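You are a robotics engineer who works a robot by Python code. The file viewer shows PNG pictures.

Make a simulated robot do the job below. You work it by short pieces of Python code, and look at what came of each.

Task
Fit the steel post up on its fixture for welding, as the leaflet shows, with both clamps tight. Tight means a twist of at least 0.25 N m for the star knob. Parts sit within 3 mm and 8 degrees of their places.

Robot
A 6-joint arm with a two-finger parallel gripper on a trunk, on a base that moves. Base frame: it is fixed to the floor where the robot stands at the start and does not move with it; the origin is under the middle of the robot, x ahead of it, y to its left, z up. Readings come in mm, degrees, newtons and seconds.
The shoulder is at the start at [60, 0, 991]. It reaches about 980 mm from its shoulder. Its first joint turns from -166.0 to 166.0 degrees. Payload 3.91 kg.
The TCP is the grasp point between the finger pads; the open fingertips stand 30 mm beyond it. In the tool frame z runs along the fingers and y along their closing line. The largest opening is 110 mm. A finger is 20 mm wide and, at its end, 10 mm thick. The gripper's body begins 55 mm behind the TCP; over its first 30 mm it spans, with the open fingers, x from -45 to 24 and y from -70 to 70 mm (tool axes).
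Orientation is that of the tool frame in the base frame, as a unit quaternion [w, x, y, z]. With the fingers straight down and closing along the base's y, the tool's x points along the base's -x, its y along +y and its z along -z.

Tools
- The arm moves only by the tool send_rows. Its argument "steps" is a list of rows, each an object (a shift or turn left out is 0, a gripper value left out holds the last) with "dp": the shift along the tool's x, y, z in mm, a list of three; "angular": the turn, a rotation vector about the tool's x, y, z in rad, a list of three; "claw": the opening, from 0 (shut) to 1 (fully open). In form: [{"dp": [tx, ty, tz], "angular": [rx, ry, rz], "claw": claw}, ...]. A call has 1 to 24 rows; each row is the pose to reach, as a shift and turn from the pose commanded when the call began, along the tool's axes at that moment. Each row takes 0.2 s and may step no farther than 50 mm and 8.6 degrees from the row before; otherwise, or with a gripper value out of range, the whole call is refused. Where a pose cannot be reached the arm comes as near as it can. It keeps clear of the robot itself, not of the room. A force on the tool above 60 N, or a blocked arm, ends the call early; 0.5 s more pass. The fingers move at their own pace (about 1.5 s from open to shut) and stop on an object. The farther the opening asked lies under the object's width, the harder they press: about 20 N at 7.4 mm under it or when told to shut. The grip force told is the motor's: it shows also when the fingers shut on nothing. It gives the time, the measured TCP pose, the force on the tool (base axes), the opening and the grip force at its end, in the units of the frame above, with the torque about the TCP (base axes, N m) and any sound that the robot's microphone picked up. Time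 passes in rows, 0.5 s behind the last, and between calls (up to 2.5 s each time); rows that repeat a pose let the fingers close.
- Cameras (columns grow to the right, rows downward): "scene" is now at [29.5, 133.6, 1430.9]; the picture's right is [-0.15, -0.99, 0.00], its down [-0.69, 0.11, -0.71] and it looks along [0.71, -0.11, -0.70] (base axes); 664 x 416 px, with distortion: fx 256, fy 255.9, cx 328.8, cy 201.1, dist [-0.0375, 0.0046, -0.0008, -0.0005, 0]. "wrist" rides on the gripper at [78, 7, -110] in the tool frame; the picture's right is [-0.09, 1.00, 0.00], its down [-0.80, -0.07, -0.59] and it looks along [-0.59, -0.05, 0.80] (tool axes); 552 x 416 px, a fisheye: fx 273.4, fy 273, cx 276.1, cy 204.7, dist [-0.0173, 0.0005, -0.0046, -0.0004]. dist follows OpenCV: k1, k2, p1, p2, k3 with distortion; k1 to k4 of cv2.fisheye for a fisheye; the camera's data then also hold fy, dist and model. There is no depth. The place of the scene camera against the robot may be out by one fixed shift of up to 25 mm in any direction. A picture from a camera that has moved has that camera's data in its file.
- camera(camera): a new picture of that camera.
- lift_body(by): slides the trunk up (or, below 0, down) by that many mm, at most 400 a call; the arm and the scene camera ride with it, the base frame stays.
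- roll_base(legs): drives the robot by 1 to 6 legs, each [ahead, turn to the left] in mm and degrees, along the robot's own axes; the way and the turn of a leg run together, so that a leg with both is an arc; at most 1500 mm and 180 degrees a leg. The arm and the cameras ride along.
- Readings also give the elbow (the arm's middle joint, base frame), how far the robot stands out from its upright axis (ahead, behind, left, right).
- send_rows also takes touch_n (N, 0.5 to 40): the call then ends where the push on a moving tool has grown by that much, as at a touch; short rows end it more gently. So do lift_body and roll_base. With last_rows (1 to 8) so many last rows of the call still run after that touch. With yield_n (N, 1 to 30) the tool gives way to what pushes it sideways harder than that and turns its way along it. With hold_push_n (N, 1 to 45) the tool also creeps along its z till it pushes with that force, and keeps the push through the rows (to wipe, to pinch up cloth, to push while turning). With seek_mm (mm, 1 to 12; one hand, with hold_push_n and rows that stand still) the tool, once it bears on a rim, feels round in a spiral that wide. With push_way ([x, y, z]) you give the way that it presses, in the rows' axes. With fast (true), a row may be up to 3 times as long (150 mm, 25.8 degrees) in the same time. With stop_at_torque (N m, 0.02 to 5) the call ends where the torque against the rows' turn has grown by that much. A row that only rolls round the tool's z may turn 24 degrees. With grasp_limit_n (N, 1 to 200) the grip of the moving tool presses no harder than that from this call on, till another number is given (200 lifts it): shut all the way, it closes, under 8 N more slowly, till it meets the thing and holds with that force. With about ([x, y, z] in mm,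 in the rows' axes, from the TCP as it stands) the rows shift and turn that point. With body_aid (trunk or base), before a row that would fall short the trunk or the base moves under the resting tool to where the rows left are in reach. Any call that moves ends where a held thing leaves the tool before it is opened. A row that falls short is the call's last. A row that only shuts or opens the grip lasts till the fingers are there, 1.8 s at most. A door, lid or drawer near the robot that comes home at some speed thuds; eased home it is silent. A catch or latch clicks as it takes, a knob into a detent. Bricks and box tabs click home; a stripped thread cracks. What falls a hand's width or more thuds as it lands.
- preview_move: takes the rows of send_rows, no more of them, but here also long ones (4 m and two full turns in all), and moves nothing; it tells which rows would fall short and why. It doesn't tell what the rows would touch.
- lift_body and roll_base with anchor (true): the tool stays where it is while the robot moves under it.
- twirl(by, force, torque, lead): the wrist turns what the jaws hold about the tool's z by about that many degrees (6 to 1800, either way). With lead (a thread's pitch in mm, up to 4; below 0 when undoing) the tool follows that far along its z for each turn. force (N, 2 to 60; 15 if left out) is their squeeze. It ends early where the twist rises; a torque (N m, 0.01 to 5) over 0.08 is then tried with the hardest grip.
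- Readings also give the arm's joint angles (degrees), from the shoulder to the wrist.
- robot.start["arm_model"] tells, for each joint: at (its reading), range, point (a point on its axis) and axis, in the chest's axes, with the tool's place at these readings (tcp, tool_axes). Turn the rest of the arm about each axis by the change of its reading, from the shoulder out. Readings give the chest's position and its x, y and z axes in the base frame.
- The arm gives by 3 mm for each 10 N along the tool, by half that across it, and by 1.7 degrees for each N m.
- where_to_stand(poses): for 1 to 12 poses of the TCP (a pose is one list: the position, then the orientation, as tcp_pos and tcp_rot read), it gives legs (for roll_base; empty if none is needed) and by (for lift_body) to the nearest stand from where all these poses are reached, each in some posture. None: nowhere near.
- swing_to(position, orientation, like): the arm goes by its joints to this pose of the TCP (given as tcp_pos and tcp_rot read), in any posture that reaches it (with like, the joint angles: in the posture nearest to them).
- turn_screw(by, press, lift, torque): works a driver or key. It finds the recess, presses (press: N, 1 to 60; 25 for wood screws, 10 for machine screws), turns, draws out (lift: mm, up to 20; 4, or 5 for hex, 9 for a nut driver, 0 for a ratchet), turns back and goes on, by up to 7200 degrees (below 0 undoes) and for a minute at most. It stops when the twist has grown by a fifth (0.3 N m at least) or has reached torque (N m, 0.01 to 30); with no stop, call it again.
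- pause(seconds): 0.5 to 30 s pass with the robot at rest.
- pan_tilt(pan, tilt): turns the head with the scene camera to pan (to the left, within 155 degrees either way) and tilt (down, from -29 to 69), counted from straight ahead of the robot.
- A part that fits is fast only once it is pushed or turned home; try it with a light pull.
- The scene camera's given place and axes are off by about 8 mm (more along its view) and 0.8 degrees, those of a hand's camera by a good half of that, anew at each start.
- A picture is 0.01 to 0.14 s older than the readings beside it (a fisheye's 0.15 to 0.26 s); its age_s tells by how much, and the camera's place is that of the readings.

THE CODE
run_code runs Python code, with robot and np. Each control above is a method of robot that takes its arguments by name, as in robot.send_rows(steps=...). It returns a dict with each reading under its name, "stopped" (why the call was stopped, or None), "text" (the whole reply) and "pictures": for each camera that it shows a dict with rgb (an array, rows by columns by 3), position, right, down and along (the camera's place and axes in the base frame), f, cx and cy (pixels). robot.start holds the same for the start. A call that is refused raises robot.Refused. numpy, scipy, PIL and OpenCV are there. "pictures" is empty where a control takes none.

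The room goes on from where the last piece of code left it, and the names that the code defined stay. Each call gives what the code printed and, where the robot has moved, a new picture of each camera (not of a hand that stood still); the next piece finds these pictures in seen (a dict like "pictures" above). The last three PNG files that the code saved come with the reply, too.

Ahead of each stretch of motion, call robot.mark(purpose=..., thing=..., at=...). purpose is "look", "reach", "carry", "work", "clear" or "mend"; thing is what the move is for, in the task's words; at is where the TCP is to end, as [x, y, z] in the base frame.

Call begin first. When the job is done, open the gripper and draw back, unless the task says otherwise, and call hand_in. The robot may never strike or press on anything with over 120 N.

Request:
begin()

```text
The code runs in /workdir/runs/start0.
time_s: 0.0
tcp_pos: [417.5, 99.5, 1094.1]
tcp_rot: [0.0, 0.0, 1.0, 0.0]
force: [0.8, 0.2, -0.3]
moment: [0.01, 0.02, 0.01]
width: 109.9
grasp_force: 0.0
joint angles: [-15.6, -3.8, 0.0, 114.1, 0.0, 69.7, 15.6]
elbow: [70.3, 5.7, 1391.6]
trunk travel left (down, up): [-416.0, 194.0]
robot x, y, heading: [-1.4, 3.6, 0.0]
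stands out: [466.0, 260.0, 263.0, 263.0]
chest position: [0.9, 0.6, 990.3]
chest axes: [[1.0, 0.0, 0.0], [0.0, 1.0, 0.0], [0.0, 0.0, 1.0]]
head pan, tilt: [-8.8, 44.4]
at 0 s; pictures: scene, wrist
```

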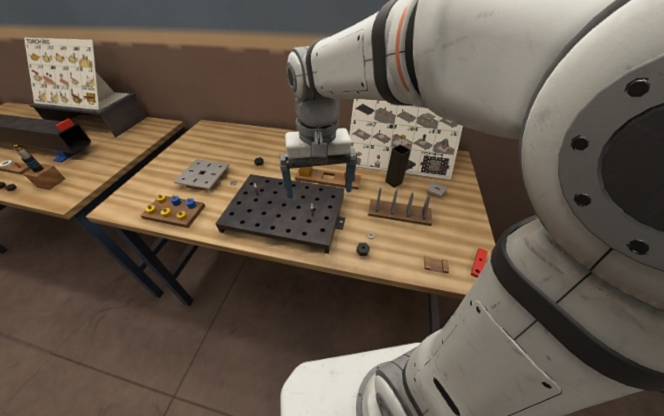

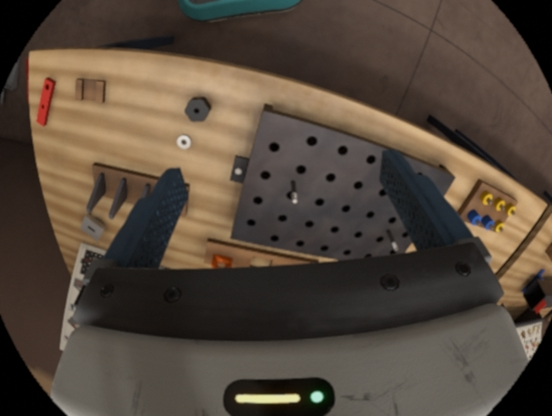

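```python
from PIL import Image
import cv2, json
s=robot.start
print(s.keys())
print(s['text'])
print(s['arm_model'])
for k,p in s['pictures'].items():
    print(k,{a:(b if a!='rgb' else b.shape) for a,b in p.items()})
def up(p,box=None,f=3,name='a.png'):
    im=Image.fromarray(p['rgb'] if isinstance(p,dict) else p)
    if box: im=im.crop(box)
    im=im.resize((int(im.width*f),int(im.height*f)),Image.BICUBIC)
    im.save(name)
up(s['pictures']['scene'],(330,80,490,200),8,'a.png')
up(s['pictures']['scene'],(120,130,500,300),4,'b.png')
up(s['pictures']['wrist'],None,2.5,'c.png')
```

```text
dict_keys(['stopped', 'text', 'time_s', 'tcp_pos', 'tcp_rot', 'force', 'moment', 'width', 'grasp_force', 'joint angles', 'elbow', 'trunk travel left (down, up)', 'robot x, y, heading', 'stands out', 'chest position', 'chest axes', 'head pan, tilt', 'pictures', 'arm_model'])
time_s: 0.0
tcp_pos: [417.5, 99.5, 1094.1]
tcp_rot: [0.0, 0.0, 1.0, 0.0]
force: [0.8, 0.2, -0.3]
moment: [0.01, 0.02, 0.01]
width: 109.9
grasp_force: 0.0
joint angles: [-15.6, -3.8, 0.0, 114.1, 0.0, 69.7, 15.6]
elbow: [70.3, 5.7, 1391.6]
trunk travel left (down, up): [-416.0, 194.0]
robot x, y, heading: [-1.4, 3.6, 0.0]
stands out: [466.0, 260.0, 263.0, 263.0]
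chest position: [0.9, 0.6, 990.3]
chest axes: [[1.0, 0.0, 0.0], [0.0, 1.0, 0.0], [0.0, 0.0, 1.0]]
head pan, tilt: [-8.8, 44.4]
{'at': [-15.56, -3.8, 0.0, 114.12, 0.0, 69.67, 15.55], 'range': [[-164.0, 164.0], [-84.0, 118.0], [0.0, 0.0], [2.0, 147.0], [-164.0, 164.0], [-115.0, 115.0], [-172.0, 172.0]], 'point': [[60.0, 0.0, -159.8], [60.0, 0.0, 0.2], [52.3, -2.2, 119.9], [70.7, 3.0, 401.8], [190.3, 36.3, 396.1], [417.6, 99.5, 308.7], [417.6, 99.5, 238.7]], 'axis': [[0.0, 0.0, -1.0], [-0.2682, 0.9634, 0.0], [0.0, 0.0, 0.0], [-0.2682, 0.9634, 0.0], [0.9034, 0.2515, -0.3473], [-0.2682, 0.9634, 0.0], [0.0001, 0.0, -1.0]], 'slides': [False, False, False, False, False, False, False], 'tcp': [417.6, 99.5, 103.7], 'tool_axes': [[-1.0, -0.0001, -0.0001], [-0.0001, 1.0, 0.0], [0.0001, 0.0, -1.0]]}
scene {'position': array([  29.5,  133.6, 1430.9]), 'right': array([-0.1529, -0.9882,  0.    ]), 'down': array([-0.691 ,  0.1069, -0.7149]), 'along': array([ 0.7065, -0.1094, -0.6992]), 'f': 256.0, 'cx': 328.8, 'cy': 201.1, 'fy': 255.9, 'dist': array([-0.0375,  0.0046, -0.0008, -0.0005,  0.    ]), 'model': 'radial', 'age_s': 0.042, 'rgb': (416, 664, 3)}
wrist {'position': array([ 340. ,  106.5, 1204.9]), 'right': array([ 0.0882,  0.9961, -0.0013]), 'down': array([ 0.8011, -0.0703,  0.5945]), 'along': array([ 0.5921, -0.0534, -0.8041]), 'f': 273.4, 'cx': 276.1, 'cy': 204.7, 'fy': 273.0, 'dist': array([-0.0173,  0.0005, -0.0046, -0.0004]), 'model': 'fisheye', 'age_s': 0.222, 'rgb': (416, 552, 3)}
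at 0 s; pictures: a.png, b.png, c.png
```

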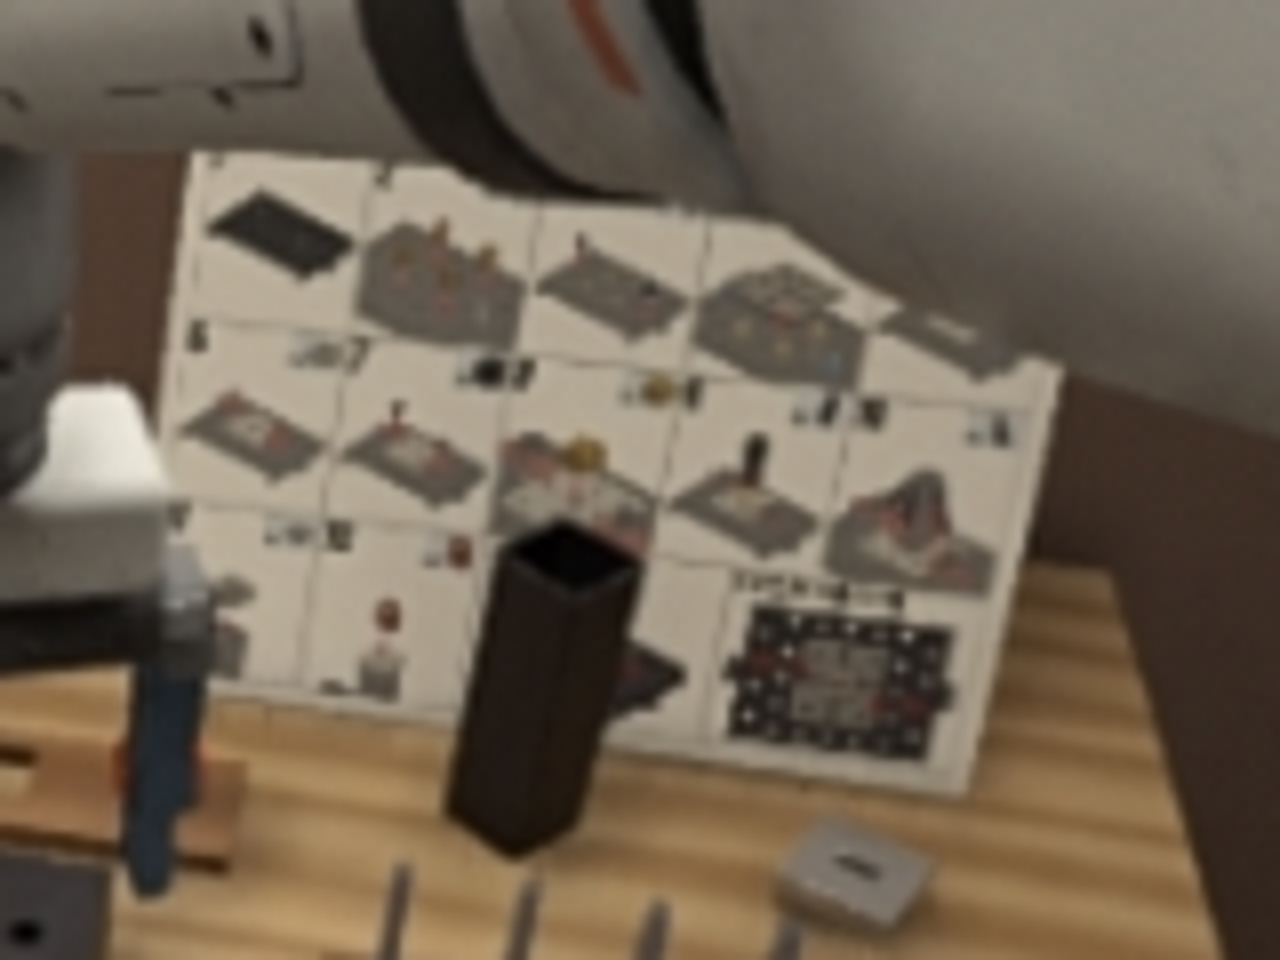

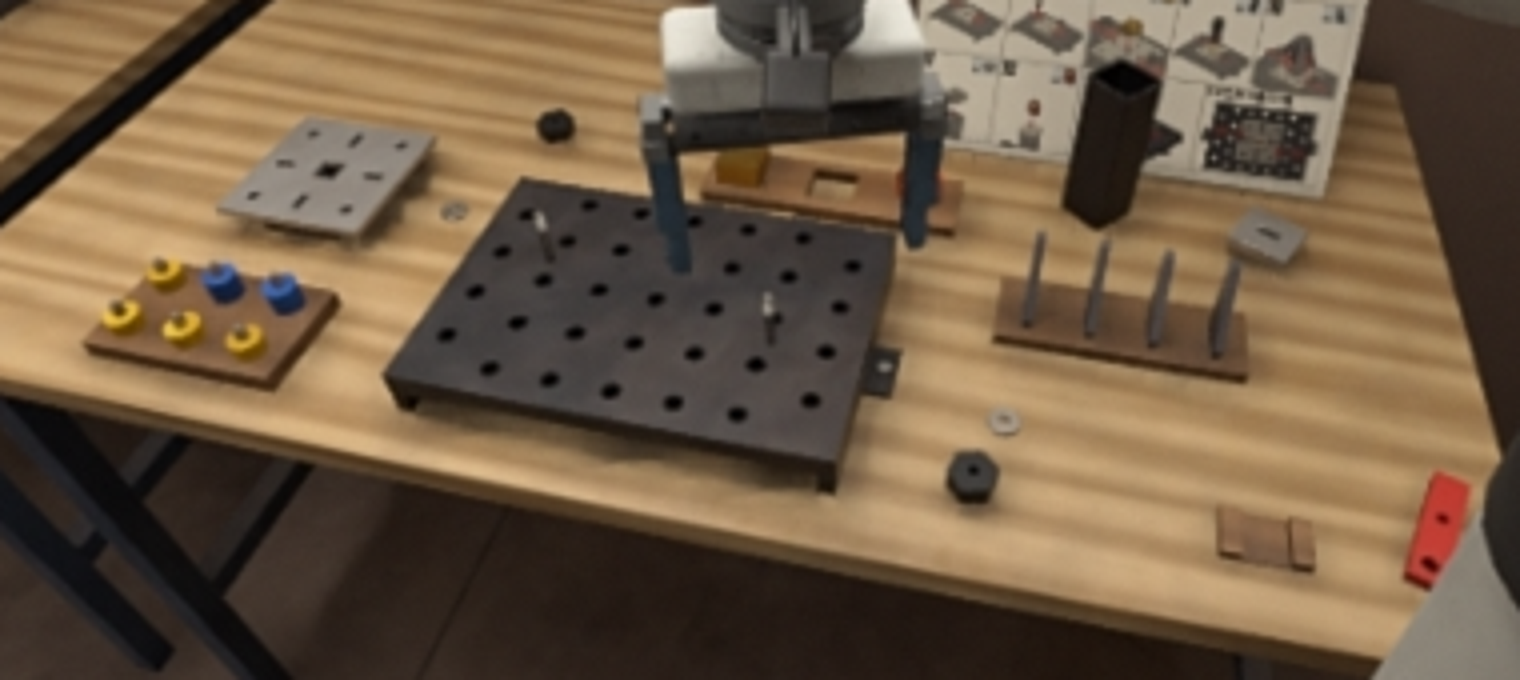

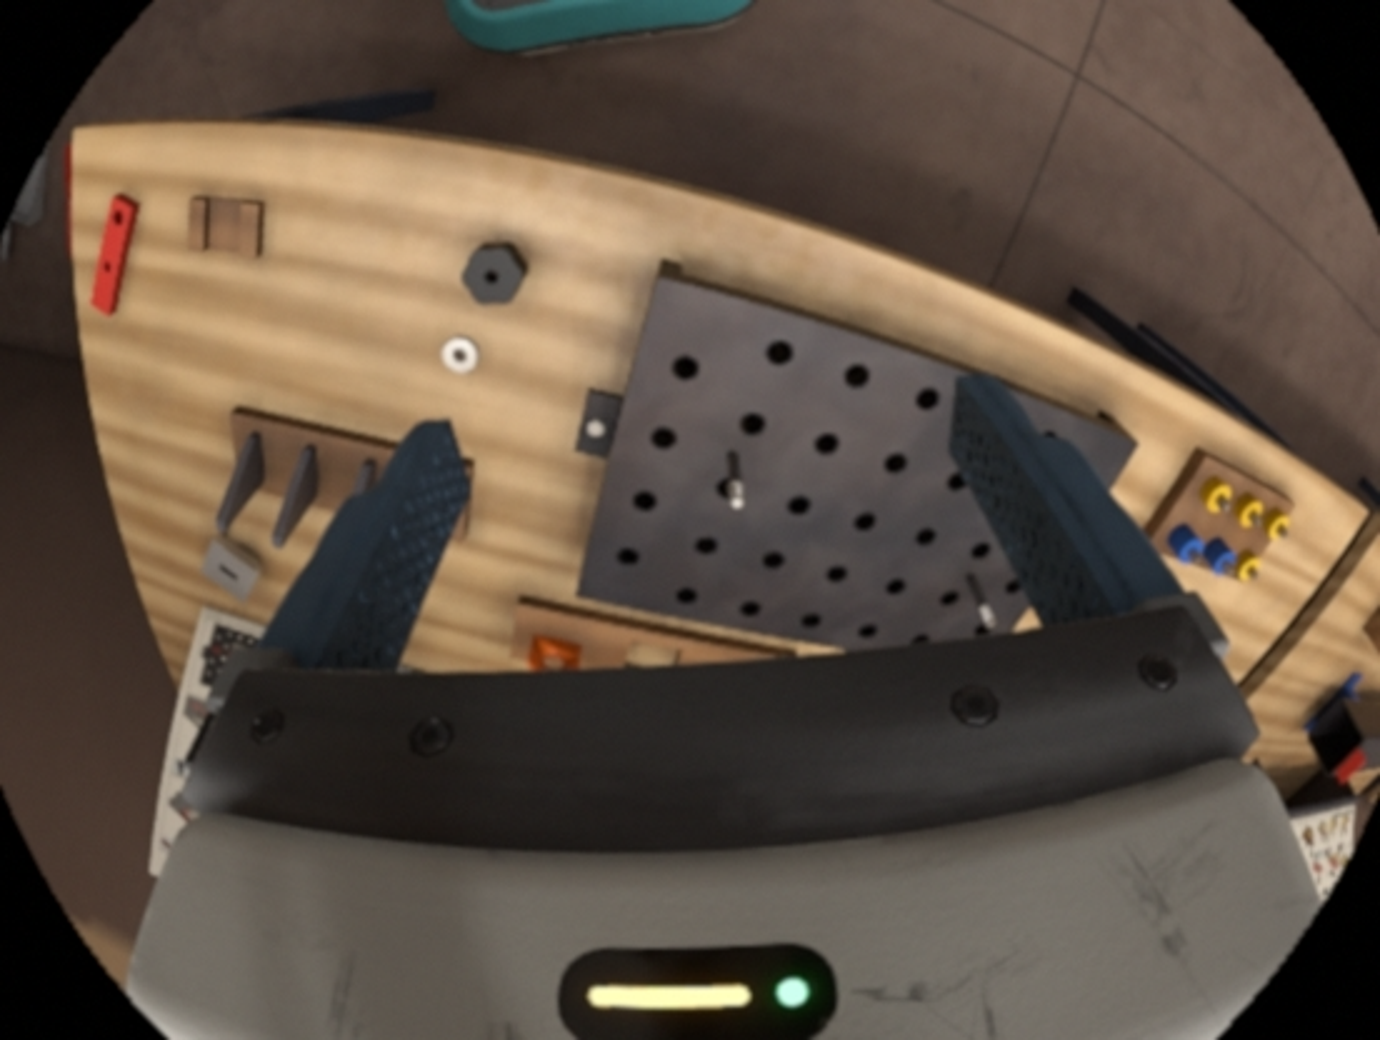

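```python
from scipy.spatial.transform import Rotation as Rot
def K(p): return np.array([[p['f'],0,p['cx']],[0,p['fy'],p['cy']],[0,0,1.]])
def Rc(p):
    R=np.array([p['right'],p['down'],p['along']],float).T
    u,_,vt=np.linalg.svd(R); return u@vt
def ray(p,uv):
    uv=np.array(uv,float).reshape(-1,1,2)
    if p['model']=='fisheye': n=cv2.fisheye.undistortPoints(uv,K(p),np.array(p['dist'],float))
    else: n=cv2.undistortPointsIter(uv,K(p),np.array(p['dist'],float),None,None,(3,100,1e-9))
    n=n.reshape(-1,2); d=np.c_[n,np.ones(len(n))]@Rc(p).T
    d/=np.linalg.norm(d,axis=1)[:,None]
    return d if len(d)>1 else d[0]
def proj(p,X):
    X=np.array(X,float); sh=X.shape; c=(X.reshape(-1,3)-p['position'])@Rc(p)
    d=p['dist']
    if p['model']=='fisheye':
        r=np.hypot(c[:,0],c[:,1]); th=np.arctan2(r,c[:,2])
        td=th*(1+d[0]*th**2+d[1]*th**4+d[2]*th**6+d[3]*th**8)
        td=np.where(th>1.45,50,td)
        x=c[:,0]/np.maximum(r,1e-9)*td; y=c[:,1]/np.maximum(r,1e-9)*td
    else:
        a=c[:,0]/c[:,2]; b=c[:,1]/c[:,2]; r2=a*a+b*b; k=1+d[0]*r2+d[1]*r2**2+d[4]*r2**3
        x=a*k+2*d[2]*a*b+d[3]*(r2+2*a*a); y=b*k+d[2]*(r2+2*b*b)+2*d[3]*a*b
    return np.stack([p['f']*x+p['cx'],p['fy']*y+p['cy']],-1).reshape(sh[:-1]+(2,))
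def onz(p,uv,z):
    d=np.atleast_2d(ray(p,uv)); t=(z-p['position'][2])/d[:,2]
    r=p['position']+d*t[:,None]
    return r if len(r)>1 else r[0]
def tri(obs):
    A=np.zeros((3,3));b=np.zeros(3)
    for p,uv in obs:
        d=ray(p,uv);M=np.eye(3)-np.outer(d,d);A+=M;b+=M@p['position']
    X=np.linalg.solve(A,b)
    return X,[float(np.linalg.norm(proj(p,X)-uv)) for p,uv in obs]
np.set_printoptions(precision=1,suppress=True)
S0=s['pictures']['scene'];W0=s['pictures']['wrist']
def bs(x,y): return (120+(x+.5)/4-.5,130+(y+.5)/4-.5)
def cw(x,y): return ((x+.5)/2.5-.5,(y+.5)/2.5-.5)
for n,a,b in [('washer',(1004,420),(459,355)),('knob',(973,470),(491,276)),('hole',(811,401),(685,367)),('hole2',(737,414),(779,352)),('hole3',(852,266),(627,556)),('cap',(1268,233),(228,572)),('red',(1442,517),(108,266)),('stud',(768,297),(737,501))]:
    print(n,*tri([(S0,bs(*a)),(W0,cw(*b))]))
```

```text
washer [496.3 -66.3 801.1] [1.3698685270753617, 2.532126009127174]
knob [439.1 -24.6 824.4] [1.4794319688413518, 2.8656115686209698]
hole [494.8  84.7 858. ] [1.5198515492514275, 3.1563523559246764]
hole2 [485.6 137.1 866. ] [1.245000676328852, 2.598085051028251]
hole3 [632.5  32.1 853.6] [1.4509485271774478, 2.8113040420608435]
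cap [ 672.2 -373.4  800.3] [0.49872510546998294, 0.7471709540913198]
red [ 358.9 -356.7  802.7] [1.0292828305928023, 1.470258272915891]
stud [539.7 107.6 924.3] [1.5293282971712656, 3.3966187498879186]
at 0 s; pictures: none, as the robot has not moved
```

```python
from PIL import ImageDraw
def ortho(p,z,x0,x1,y0,y1,sc=1.5,name=None,grid=50):
    # image: up=+x, left=+y
    xs=np.arange(x1,x0,-1/sc);ys=np.arange(y1,y0,-1/sc)
    X,Y=np.meshgrid(xs,ys,indexing='ij')
    uv=proj(p,np.stack([X,Y,np.full_like(X,z)],-1)).astype(np.float32)
    im=Image.fromarray(cv2.remap(p['rgb'],uv[...,0],uv[...,1],cv2.INTER_CUBIC))
    d=ImageDraw.Draw(im)
    if grid:
        for x in np.arange(np.ceil(x0/grid)*grid,x1,grid):
            d.line([(0,(x1-x)*sc),(8,(x1-x)*sc)],fill=(0,255,0)); d.text((10,(x1-x)*sc-5),str(int(x)),fill=(0,255,0))
            for y in np.arange(np.ceil(y0/grid)*grid,y1,grid):
                d.point([((y1-y)*sc+i,(x1-x)*sc+j) for i,j in[(0,0),(1,0),(-1,0),(0,1),(0,-1)]],fill=(0,255,0))
        for y in np.arange(np.ceil(y0/grid)*grid,y1,grid):
            d.line([((y1-y)*sc,0),((y1-y)*sc,8)],fill=(0,255,0)); d.text(((y1-y)*sc-8,10),str(int(y)),fill=(0,255,0))
    if name: im.save(name)
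    return im
ortho(S0,800,250,1200,-600,900,1.0,'a.png',100)
def as_(x,y): return (330+x/8,80+y/8)
print(onz(S0,as_(968,795),800),onz(S0,as_(215,705),800), onz(S0,as_(515,830),800))
a=onz(S0,as_(968,795),800);b=onz(S0,as_(215,705),800)
print(np.degrees(np.arctan2(*(b-a)[[1,0]])))
for z in (950,1000,1050,1100): print(onz(S0,as_(1062,365),z))
```

```text
[ 713.6 -454.4  800. ] [ 839.  -107.2  800. ] [ 722.  -225.7  800. ]
70.14428781799705
[ 853.  -525.3  950. ]
[ 767.4 -456.8 1000. ]
[ 681.7 -388.3 1050. ]
[ 596.1 -319.8 1100. ]
at 0 s; pictures: a.png
```

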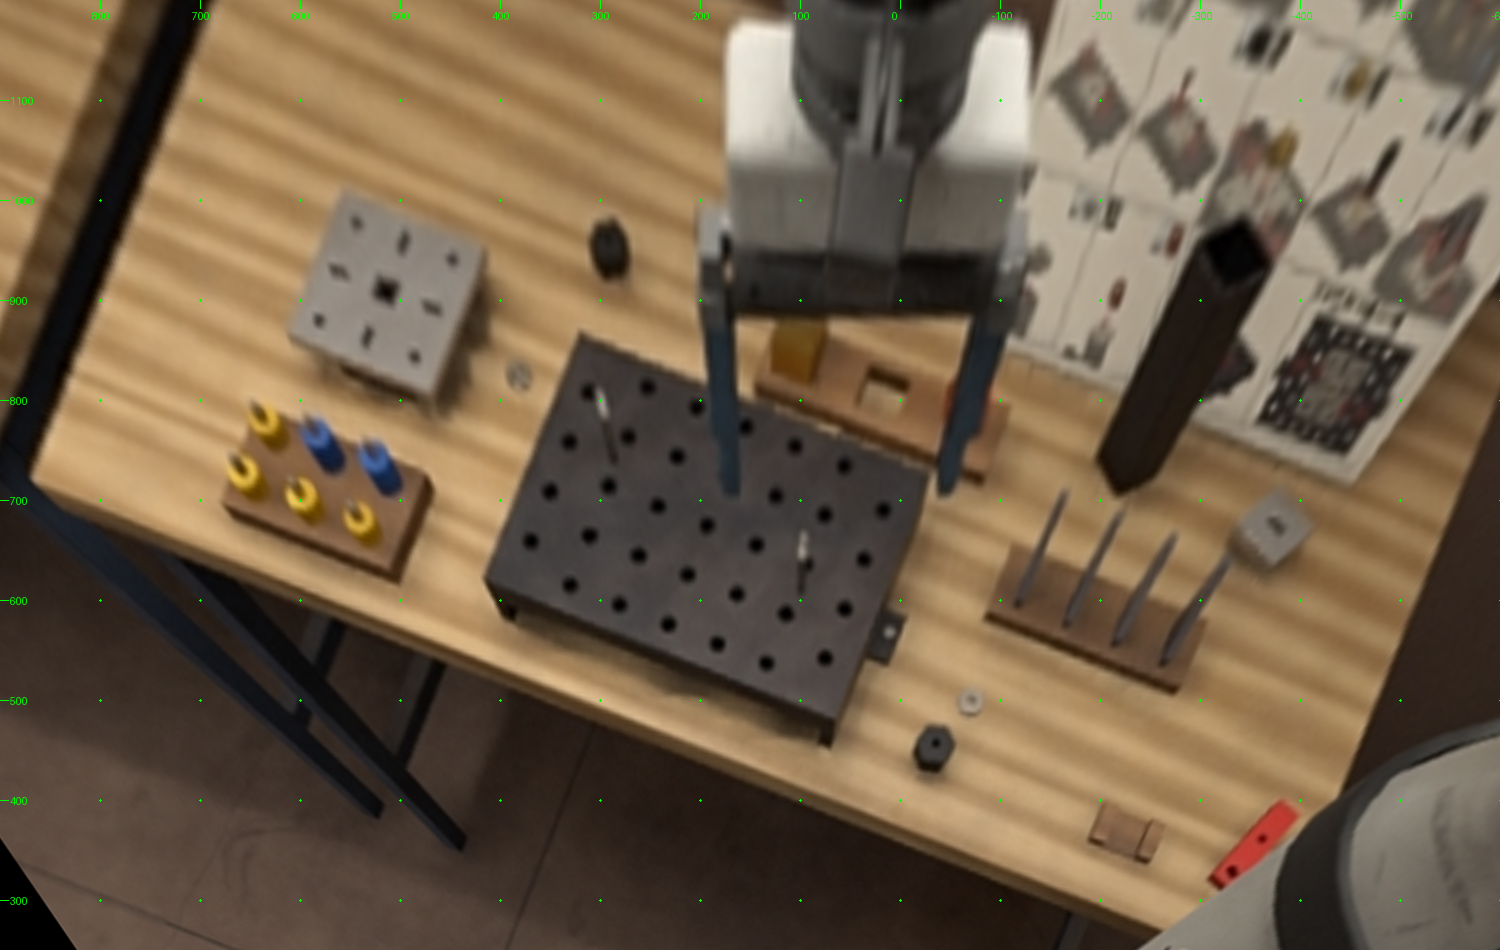

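```python
b=onz(S0,as_(515,815),800);print(b)
for z in (920,940,960,980): print(onz(S0,as_(565,555),z))
from scipy.spatial.transform import Slerp
from scipy.interpolate import CubicSpline
last=dict(robot.start)
LOG=[]
def q2R(q): return Rot.from_quat([q[1],q[2],q[3],q[0]])
def R2q(R): q=R.as_quat(); return [float(q[3]),float(q[0]),float(q[1]),float(q[2])]
def cur(): return np.array(last['tcp_pos'],float),q2R(last['tcp_rot'])
RD=q2R([0,0,1,0])
def ori(yaw,tilt=0,side=0):
    # yaw about base z; tilt>0: fingers lean ahead (toward heading yaw)
    return Rot.from_euler('z',yaw,degrees=True)*Rot.from_euler('y',-tilt,degrees=True)*Rot.from_euler('x',side,degrees=True)*RD
def ypr(R):
    e=(R*RD.inv()).as_euler('ZYX',degrees=True); return np.array([e[0],-e[1],e[2]])
def show(r):
    print('t',r['time_s'],'pos',r['tcp_pos'],'ypr',np.round(ypr(q2R(r['tcp_rot'])),2).tolist(),'F',r['force'],'M',r['moment'],'w',r['width'],'g',r['grasp_force'],'stop',r['stopped'])
    known=('time_s','tcp_pos','tcp_rot','force:','moment','width','grasp_force','joint angles','elbow','trunk travel','robot x','stands out','chest','head pan')
    for l in r['text'].splitlines():
        if not l.startswith(known): print('   >',l)
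def rec(r,q=False):
    global last
    if 'tcp_pos' in r: last=r
    LOG.append(r)
    if not q: show(r)
    return r
def rows_of(poses,claws=None,base=None):
    p0,R0=base if base is not None else cur(); rows=[]
    for i,(p,R) in enumerate(poses):
        row={'dp':[float(x) for x in R0.inv().apply(np.array(p,float)-p0)],'angular':[float(x) for x in (R0.inv()*R).as_rotvec()]}
        if claws is not None and claws[i] is not None: row['claw']=float(claws[i])
        rows.append(row)
    return rows
def path(wps,v=42,w=7.5,rad=40,base=None):
    # wps: list of (pos,R); corners rounded; eased at both ends
    p0,R0=base if base is not None else cur()
    P=[p0]+[np.array(a,float) for a,_ in wps];Rs=[R0]
    for _,b in wps: Rs.append(b if b is not None else Rs[-1])
    L=np.array([max(np.linalg.norm(P[i+1]-P[i])/v,np.degrees((Rs[i].inv()*Rs[i+1]).magnitude())/w,1e-4) for i in range(len(P)-1)])
    T=np.r_[0,np.cumsum(L)];P=np.array(P);sl=Slerp(T,Rot.concatenate(Rs))
    def lin(t): return np.array([np.interp(t,T,P[:,k]) for k in range(3)])
    def pos(t):
        for i in range(1,len(T)-1):
            h=min(rad/v,L[i-1]/2,L[i]/2)
            if abs(t-T[i])<h:
                a=(t-T[i]+h)/(2*h); return (1-a)**2*lin(T[i]-h)+2*a*(1-a)*P[i]+a*a*lin(T[i]+h)
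        return lin(t)
    n=1
    while True:
        sp=np.array([min(1,(i+1)*0.45,(n-i)*0.35) for i in range(n)])
        if sp.sum()>=T[-1]: break
        n+=1
    ts=np.minimum(np.cumsum(sp)/sp.sum()*T[-1],T[-1])
    return [(pos(t),sl(t)) for t in ts]
def go(wps,claw=None,v=42,w=7.5,rad=40,prev=False,q=False,**kw):
    ps=path(wps,v,w,rad)
    if prev:
        idx=np.unique(np.linspace(0,len(ps)-1,min(24,len(ps))).round().astype(int))
        print(len(ps),robot.preview_move(steps=rows_of([ps[i] for i in idx]))['text']);return
    base=cur()
    for i in range(0,len(ps),24):
        ch=ps[i:i+24]
        r=rec(robot.send_rows(steps=rows_of(ch,[None if claw is None else claw/110]*len(ch),base),**kw),q)
        base=ch[-1]
        if r['stopped']: break
    return r
TH=-21.5
U=np.array([np.cos(np.radians(TH)),np.sin(np.radians(TH)),0]);V=np.array([-U[1],U[0],0]);Z=np.array([0,0,1.])
CAM=np.array([78,7,-110.])
def tcp_for_cam(c,R): return np.array(c)-R.apply(CAM)
R=ori(TH,41);c=U*655+V*50+Z*1080
print(tcp_for_cam(c,R))
go([(tcp_for_cam(c,R),R)],prev=True)
```

```text
[ 732.6 -229.4  800. ]
[ 770.4 -244.1  920. ]
[ 741.4 -229.3  940. ]
[ 712.4 -214.5  960. ]
[ 683.4 -199.7  980. ]
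[ 747.1 -248.1 1048.2]
14 every row is in reach
at 0 s; pictures: scene, wrist
```

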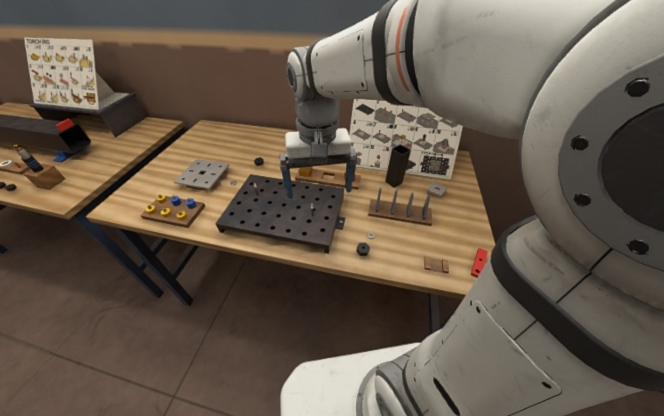

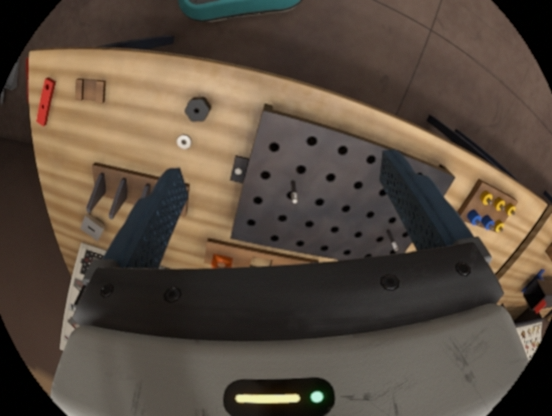

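```python
p=tcp_for_cam(c,R)
robot.mark(purpose='look',thing='leaflet',at=p.tolist())
r=go([(p,R)])
def cam(n='wrist',k=1):
    ps=[robot.camera(camera=n)['pictures'][n] for _ in range(k)]
    p=dict(ps[-1]);p['rgb']=np.mean([a['rgb'].astype(float) for a in ps],0).round().astype(np.uint8)
    p['tcp']=cur();p['base']=last['robot x, y, heading'];return p
W1=cam('wrist',4);S1=cam('scene',4)
up(W1['rgb'][::-1,::-1].copy(),(0,130,552,416),3,'a.png')
```

```text
t 3.4 pos [747.2, -248.0, 1047.9] ypr [-21.57, 41.1, 0.09] F [-0.3, 0.2, -0.2] M [-0.01, -0.01, 0.02] w 109.9 g 0.1 stop None
   > joints allow a turn about the tool's z of: [170.0, -170.0]
at 3 s; pictures: scene, wrist, a.png
```

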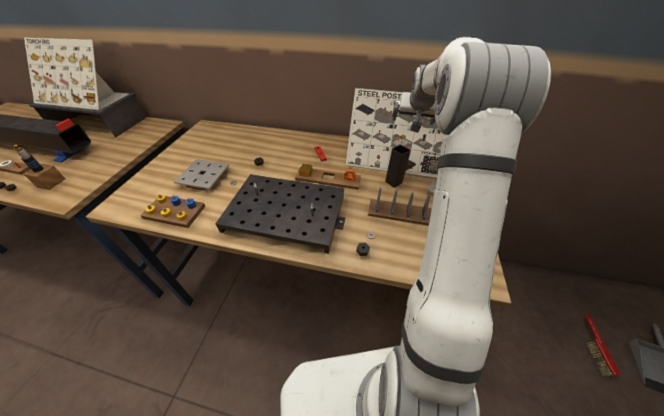

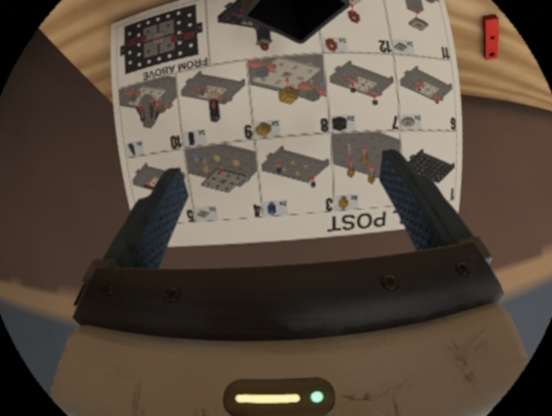

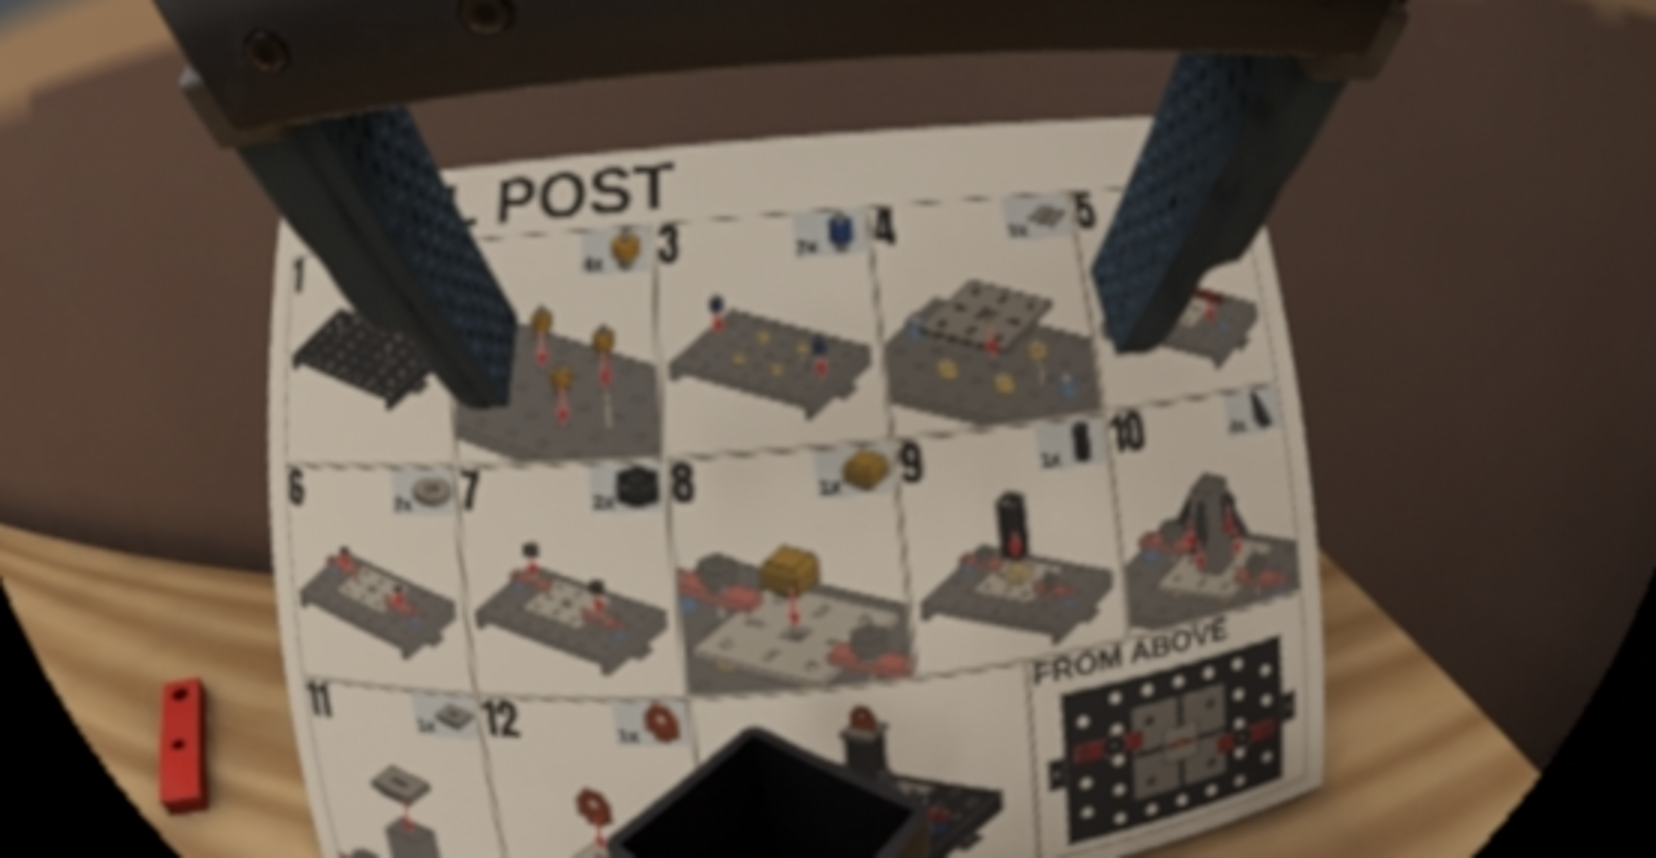

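```python
def enh(a,g=0.8,sh=1.0,sg=1.2):
    a=a.astype(np.float32); b=cv2.GaussianBlur(a,(0,0),sg); a=np.clip(a+sh*(a-b),0,255)
    return (255*(a/255)**g).astype(np.uint8)
W1=cam('wrist',12);S1=cam('scene',12)
f=enh(W1['rgb'][::-1,::-1].copy(),0.75,1.5)
up(f,(335,255,450,416),7,'a.png')
up(f,(140,190,430,285),6,'b.png')
up(enh(S1['rgb']),(130,130,410,270),6,'c.png')
def fl(x,y): return (551-((x+.5)/3-.5),415-(130+(y+.5)/3-.5))
print(tri([(W1,fl(1323,785)),(S0,as_(968,795))]))
print(tri([(W1,fl(790,570)),(S0,as_(584,452))]))
print(tri([(W1,fl(716,303)),(S0,as_(581,240))]))
print(tri([(W1,fl(594,806)),(S0,as_(388,612))]))
print(tri([(W1,fl(297,487)),(S0,as_(198,337))]))
```

```text
(array([ 707.8, -445.1,  802.1]), [4.347385373913639, 1.50529171249057])
(array([ 782.6, -249.7,  963.6]), [2.1763235437561725, 0.4474540991426323])
(array([ 906.8, -281.2,  999.1]), [5.965071739522739, 1.887731430214803])
(array([ 815.6, -184.4,  862.1]), [2.6791440242739646, 0.676632612949747])
(array([ 918.8, -105.3,  953.9]), [5.849787163741082, 1.7825766032270105])
at 3 s; pictures: a.png, b.png, c.png
```

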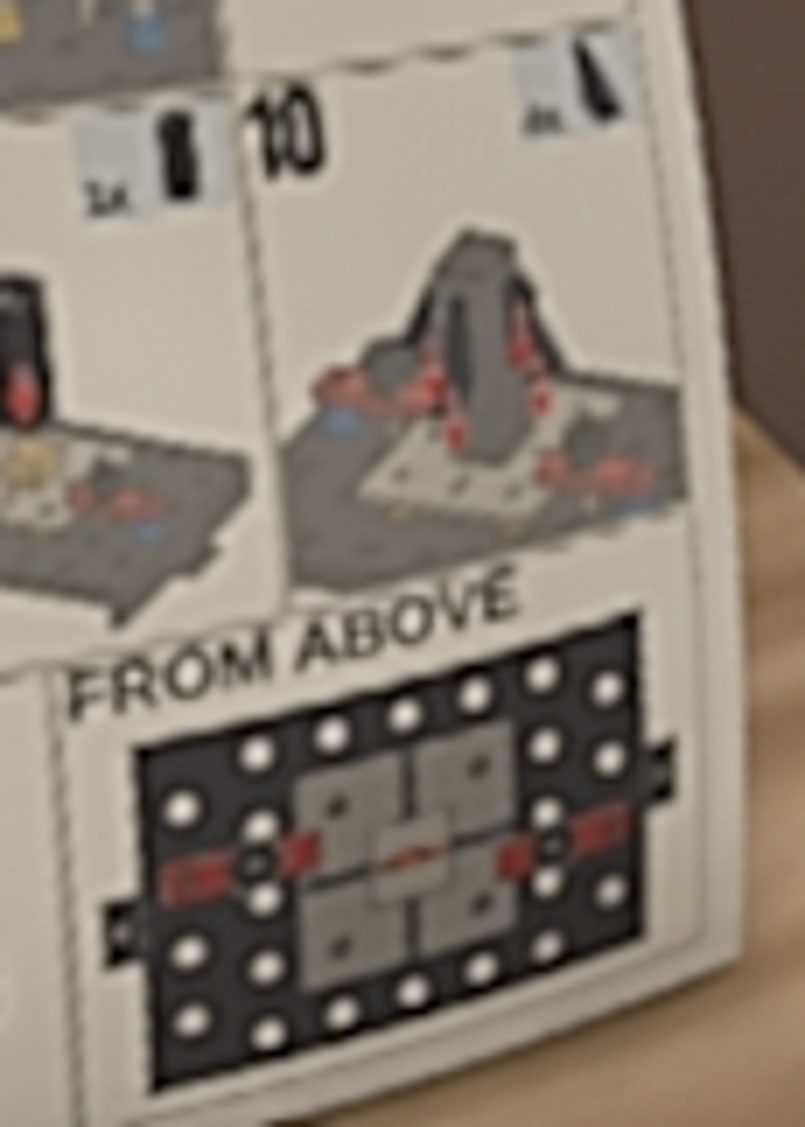

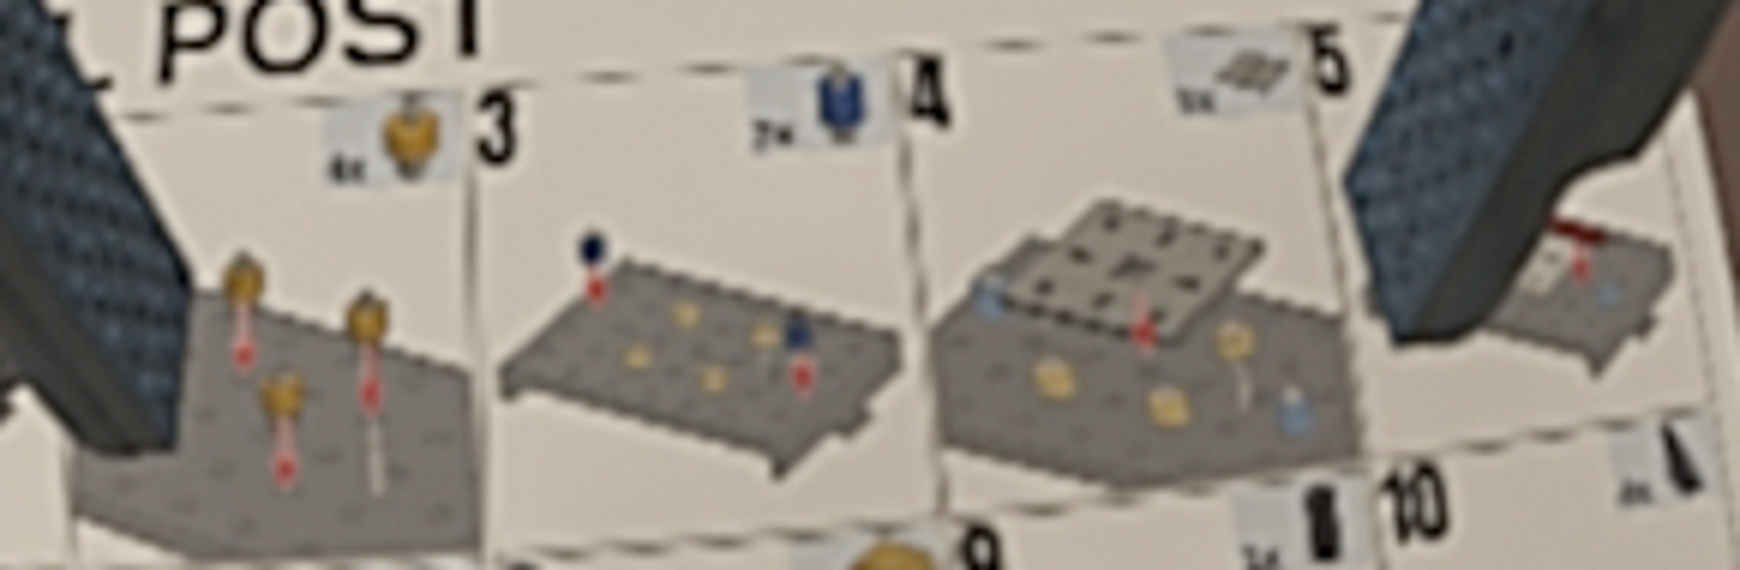

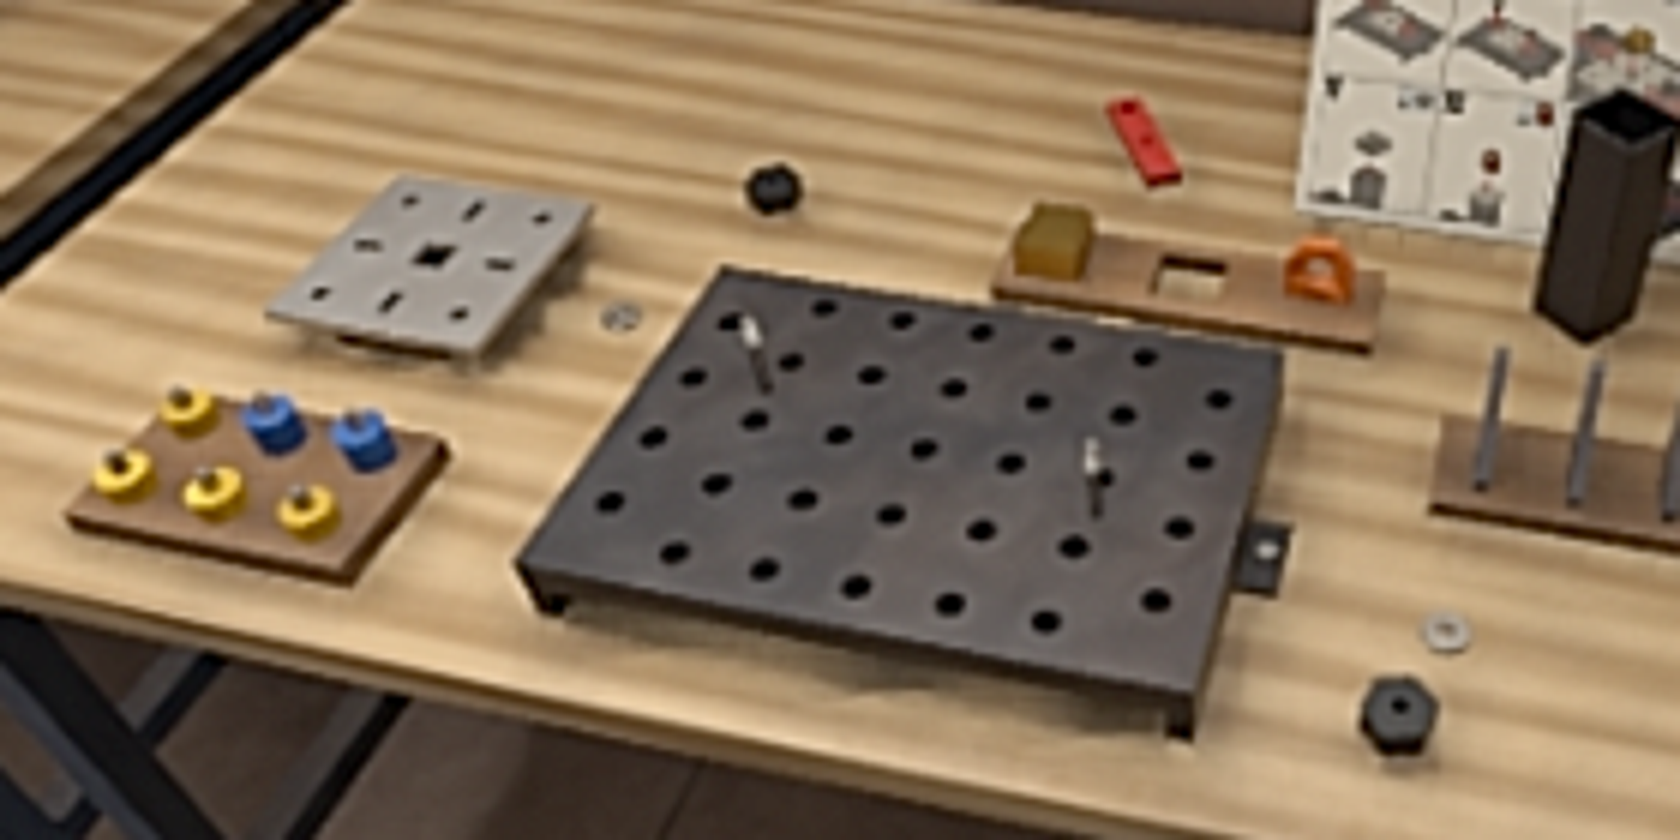

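```python
from scipy.optimize import least_squares
def blob(p,uv,r=5,dark=True,it=3):
    g=cv2.cvtColor(p['rgb'],cv2.COLOR_RGB2GRAY).astype(np.float32);uv=np.array(uv,float)
    for _ in range(it):
        k=4;n=int(r*k);yy,xx=np.mgrid[-n:n+1,-n:n+1]/k
        a=cv2.remap(g,(xx+uv[0]).astype(np.float32),(yy+uv[1]).astype(np.float32),cv2.INTER_CUBIC)
        if not dark:a=-a
        rr=np.hypot(xx,yy);bg=np.median(a[(rr>r*.85)&(rr<=r)]);mn=a[rr<r*.7].min()
        w=np.clip((bg-a)/(bg-mn+1e-6)-0.3,0,0.4)*(rr<=r)
        uv=uv+[(w*xx).sum()/w.sum(),(w*yy).sum()/w.sum()]
    return uv
def cs(x,y): return (130+(x+.5)/6-.5,130+(y+.5)/6-.5)
# fixture coords (a: far +, b: left +)
Hs={}
gr=[[(824,307),(902,320),(981,332),(1062,344),(1144,357)],[(791,362),(871,375),(953,388),(1038,401),(1122,414)],[(755,420),(838,434),(923,449),(1011,463),None],[(717,483),(803,498),(891,514),(981,530),(1074,547)],[(675,552),(764,569),(856,586),(950,603),(1046,621)]]
for i,row in enumerate(gr):
    for j,a in enumerate(row):
        if a: Hs[(100-50*i,100-50*j)]=blob(S1,cs(*a),4)
for a,k in [((693,377),(25,150)),((653,437),(-25,150)),((610,501),(-75,150)),((1218,399),(75,-150)),((1199,461),(25,-150)),((1179,528),(-25,-150)),((1156,600),(-75,-150))]: Hs[k]=blob(S1,cs(*a),4)
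Hw={}
for a,k in [((685,367),(-75,-150)),((663,438),(-25,-150)),((644,500),(25,-150)),((627,556),(75,-150)),((779,352),(-100,-100)),((752,424),(-50,-100)),((706,545),(50,-100)),((686,595),(100,-100)),((856,376),(-100,-50)),((826,443),(-50,-50)),((799,505),(0,-50)),((773,560),(50,-50)),((750,608),(100,-50)),((927,398),(-100,0)),((895,463),(-50,0)),((864,521),(0,0)),((836,573),(50,0)),((810,620),(100,0)),((925,537),(0,50)),((896,586),(50,50)),((868,631),(100,50)),((949,598),(50,100))]: Hw[k]=blob(W0,cw(*a),8)
def fitfix(p,H):
    ks=np.array([list(k)+[0] for k in H],float);uv=np.array(list(H.values()))
    def f(x): return (proj(p,Rot.from_euler('ZYX',x[3:],degrees=True).apply(ks)+x[:3])-uv).ravel()
    o=least_squares(f,[600,190,850,-21,0,0]);return o.x,np.sqrt(np.mean(o.fun**2))
np.set_printoptions(precision=2)
print(fitfix(S1,Hs));print(fitfix(W0,Hw))
def uv_(X): return np.array([X@U,X@V,X[2]])
for n,a,z in [('strapB',(1144,140),810),('knobB',(775,183),822),('plate',(432,256),828),('pin far',(186,408),835),('pin',(122,472),835),('block',(1055,228),845),('eye',(1319,266),830),('washB',(620,317),803),('knobA',(1400,707),822)]:
    X=onz(S1,cs(*a),z);print(n,X,uv_(X))
for a in [(87,217),(511,300)]: print(uv_(onz(S1,a,800)))
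print(last['text'])
```

```text
(array([640.71, 190.15, 833.35, -21.57,  -0.34,   0.16]), np.float64(0.03901720556452753))
(array([628.9 , 201.04, 837.17, -21.  ,  -0.1 ,   0.06]), np.float64(0.0411867199954491))
strapB [955.46  27.54 810.  ] [878.88 375.8  810.  ]
knobB [925.16 284.45 822.  ] [756.53 603.73 822.  ]
plate [869.94 498.36 828.  ] [626.76 782.52 828.  ]
pin far [736.3  607.49 835.  ] [462.42 835.07 835.  ]
pin [687.78 627.06 835.  ] [410.11 835.5  835.  ]
block [814.22 101.69 845.  ] [720.29 393.03 845.  ]
eye [769.6  -59.51 830.  ] [737.86 226.69 830.  ]
washB [820.27 380.9  803.  ] [623.59 655.03 803.  ]
knobA [441.35 -29.4  822.  ] [421.42 134.41 822.  ]
[ 349.87 1063.57  800.  ]
[ 355.37 -260.43  800.  ]
time_s: 3.4
tcp_pos: [747.2, -248.0, 1047.9]
tcp_rot: [0.345, 0.175, 0.92, -0.065]
force: [-0.3, 0.2, -0.2]
moment: [-0.01, -0.01, 0.02]
width: 109.9
grasp_force: 0.1
joint angles: [19.5, 31.4, 0.0, 81.5, -3.0, 26.1, 4.2]
elbow: [287.0, -80.7, 1314.1]
joints allow a turn about the tool's z of: [170.0, -170.0]
trunk travel left (down, up): [-416.0, 194.0]
robot x, y, heading: [-1.4, 3.6, 0.0]
stands out: [796.0, 260.0, 263.0, 319.0]
chest position: [1.0, 0.7, 990.3]
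chest axes: [[1.0, 0.0, -0.0001], [0.0, 1.0, -0.0001], [0.0001, 0.0001, 1.0]]
head pan, tilt: [-8.8, 44.4]
at 3 s; pictures: none, as the robot has not moved
```

```python
robot.mark(purpose='look',thing='floor beside the base',at=last['tcp_pos'])
r=rec(robot.pan_tilt(pan=35,tilt=66))
S2=cam('scene',3);up(enh(S2['rgb']),None,2,'a.png');print(S2['position'])
```

```text
t 4.9 pos [747.3, -247.7, 1047.8] ypr [-21.57, 41.1, 0.09] F [0.8, 0.3, -0.2] M [0.0, 0.01, -0.01] w 109.9 g 0.0 stop None
[ -15.6  192.3 1396.4]
at 5 s; pictures: scene, wrist, a.png
```

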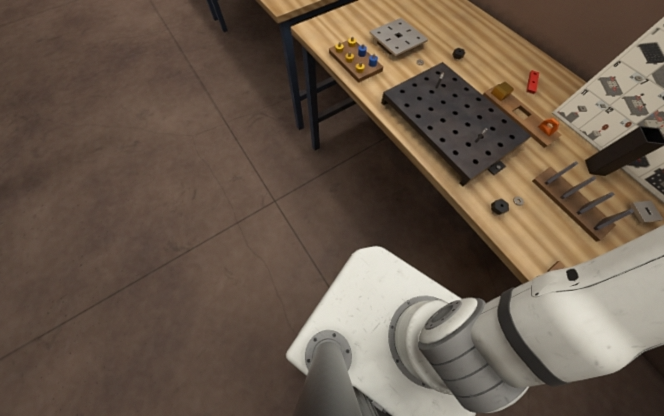

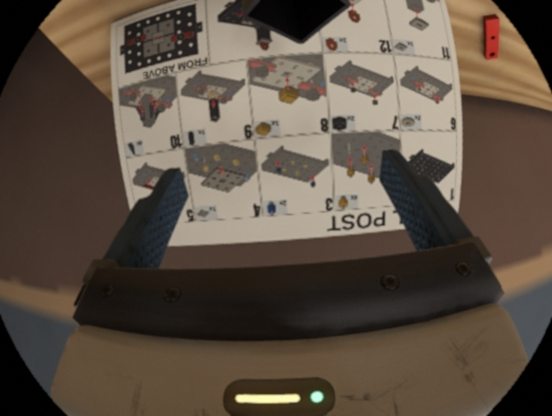

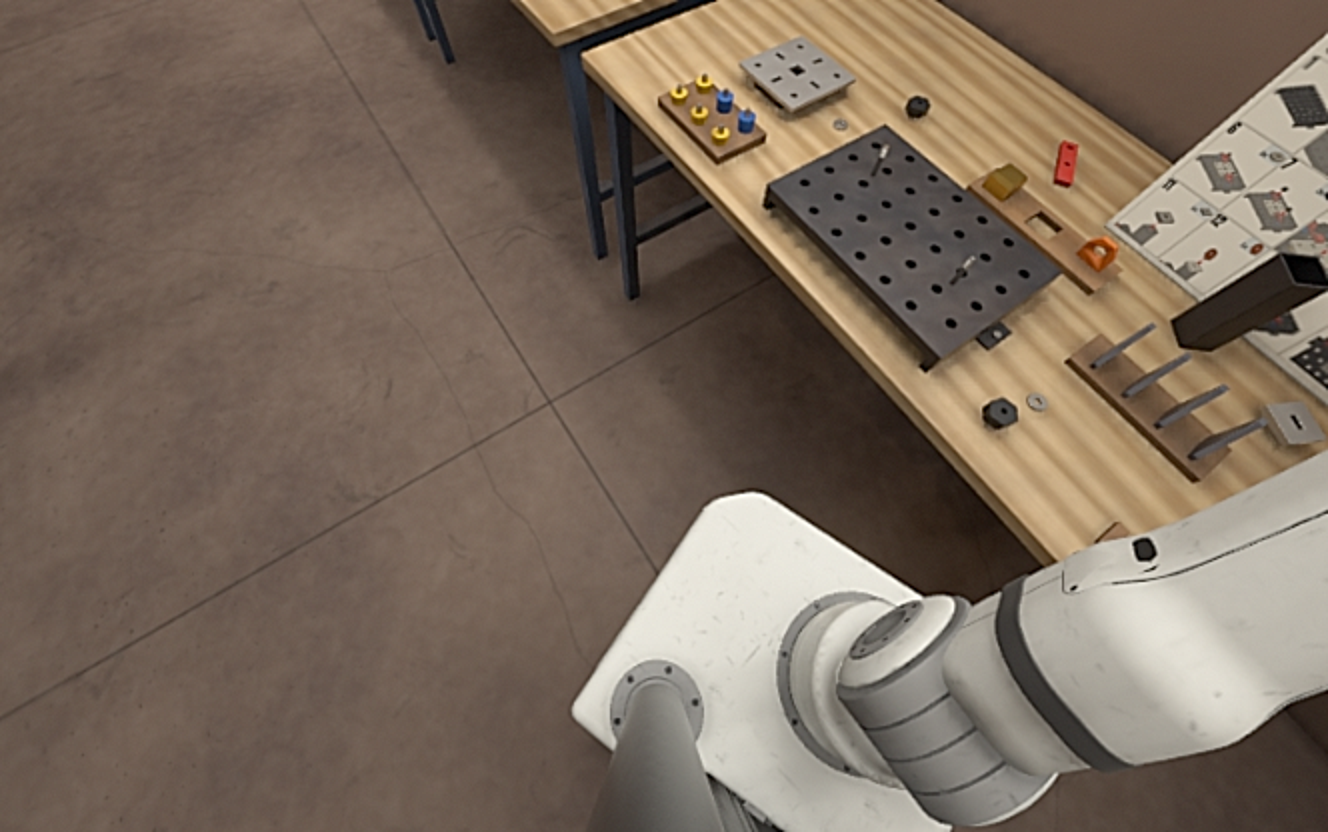

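```python
for a in [(378,246),(355,251),(286,356),(455,295)]:
    X=onz(S2,a,830);print(X,np.hypot(*X[:2]))
print(fitfix(S1,Hs))
q=R2q(ori(TH))
P=[U*a+V*b+Z*z for a,b,z in[(865,382,835),(865,382,930),(742,610,840),(612,790,850),(447,840,850),(750,-95,835),(750,-95,1000),(455,-195,835),(760,65,1050),(511,417,1080)]]
print(robot.where_to_stand(poses=[p.tolist()+q for p in P])['text'])
```

```text
[164.48 182.81 830.  ] 245.91495542116388
[125.29 219.31 830.  ] 252.57365555939134
[-124.1  217.3  830. ] 250.2398341729259
[166.22  -5.4  830.  ] 166.30557700958215
(array([640.71, 190.15, 833.35, -21.57,  -0.34,   0.16]), np.float64(0.03901720556452753))
legs: [[0.0, 36.9], [375.0, 0.0], [0.0, -51.9]]
by: 100.0
at 5 s; pictures: scene, wrist
```

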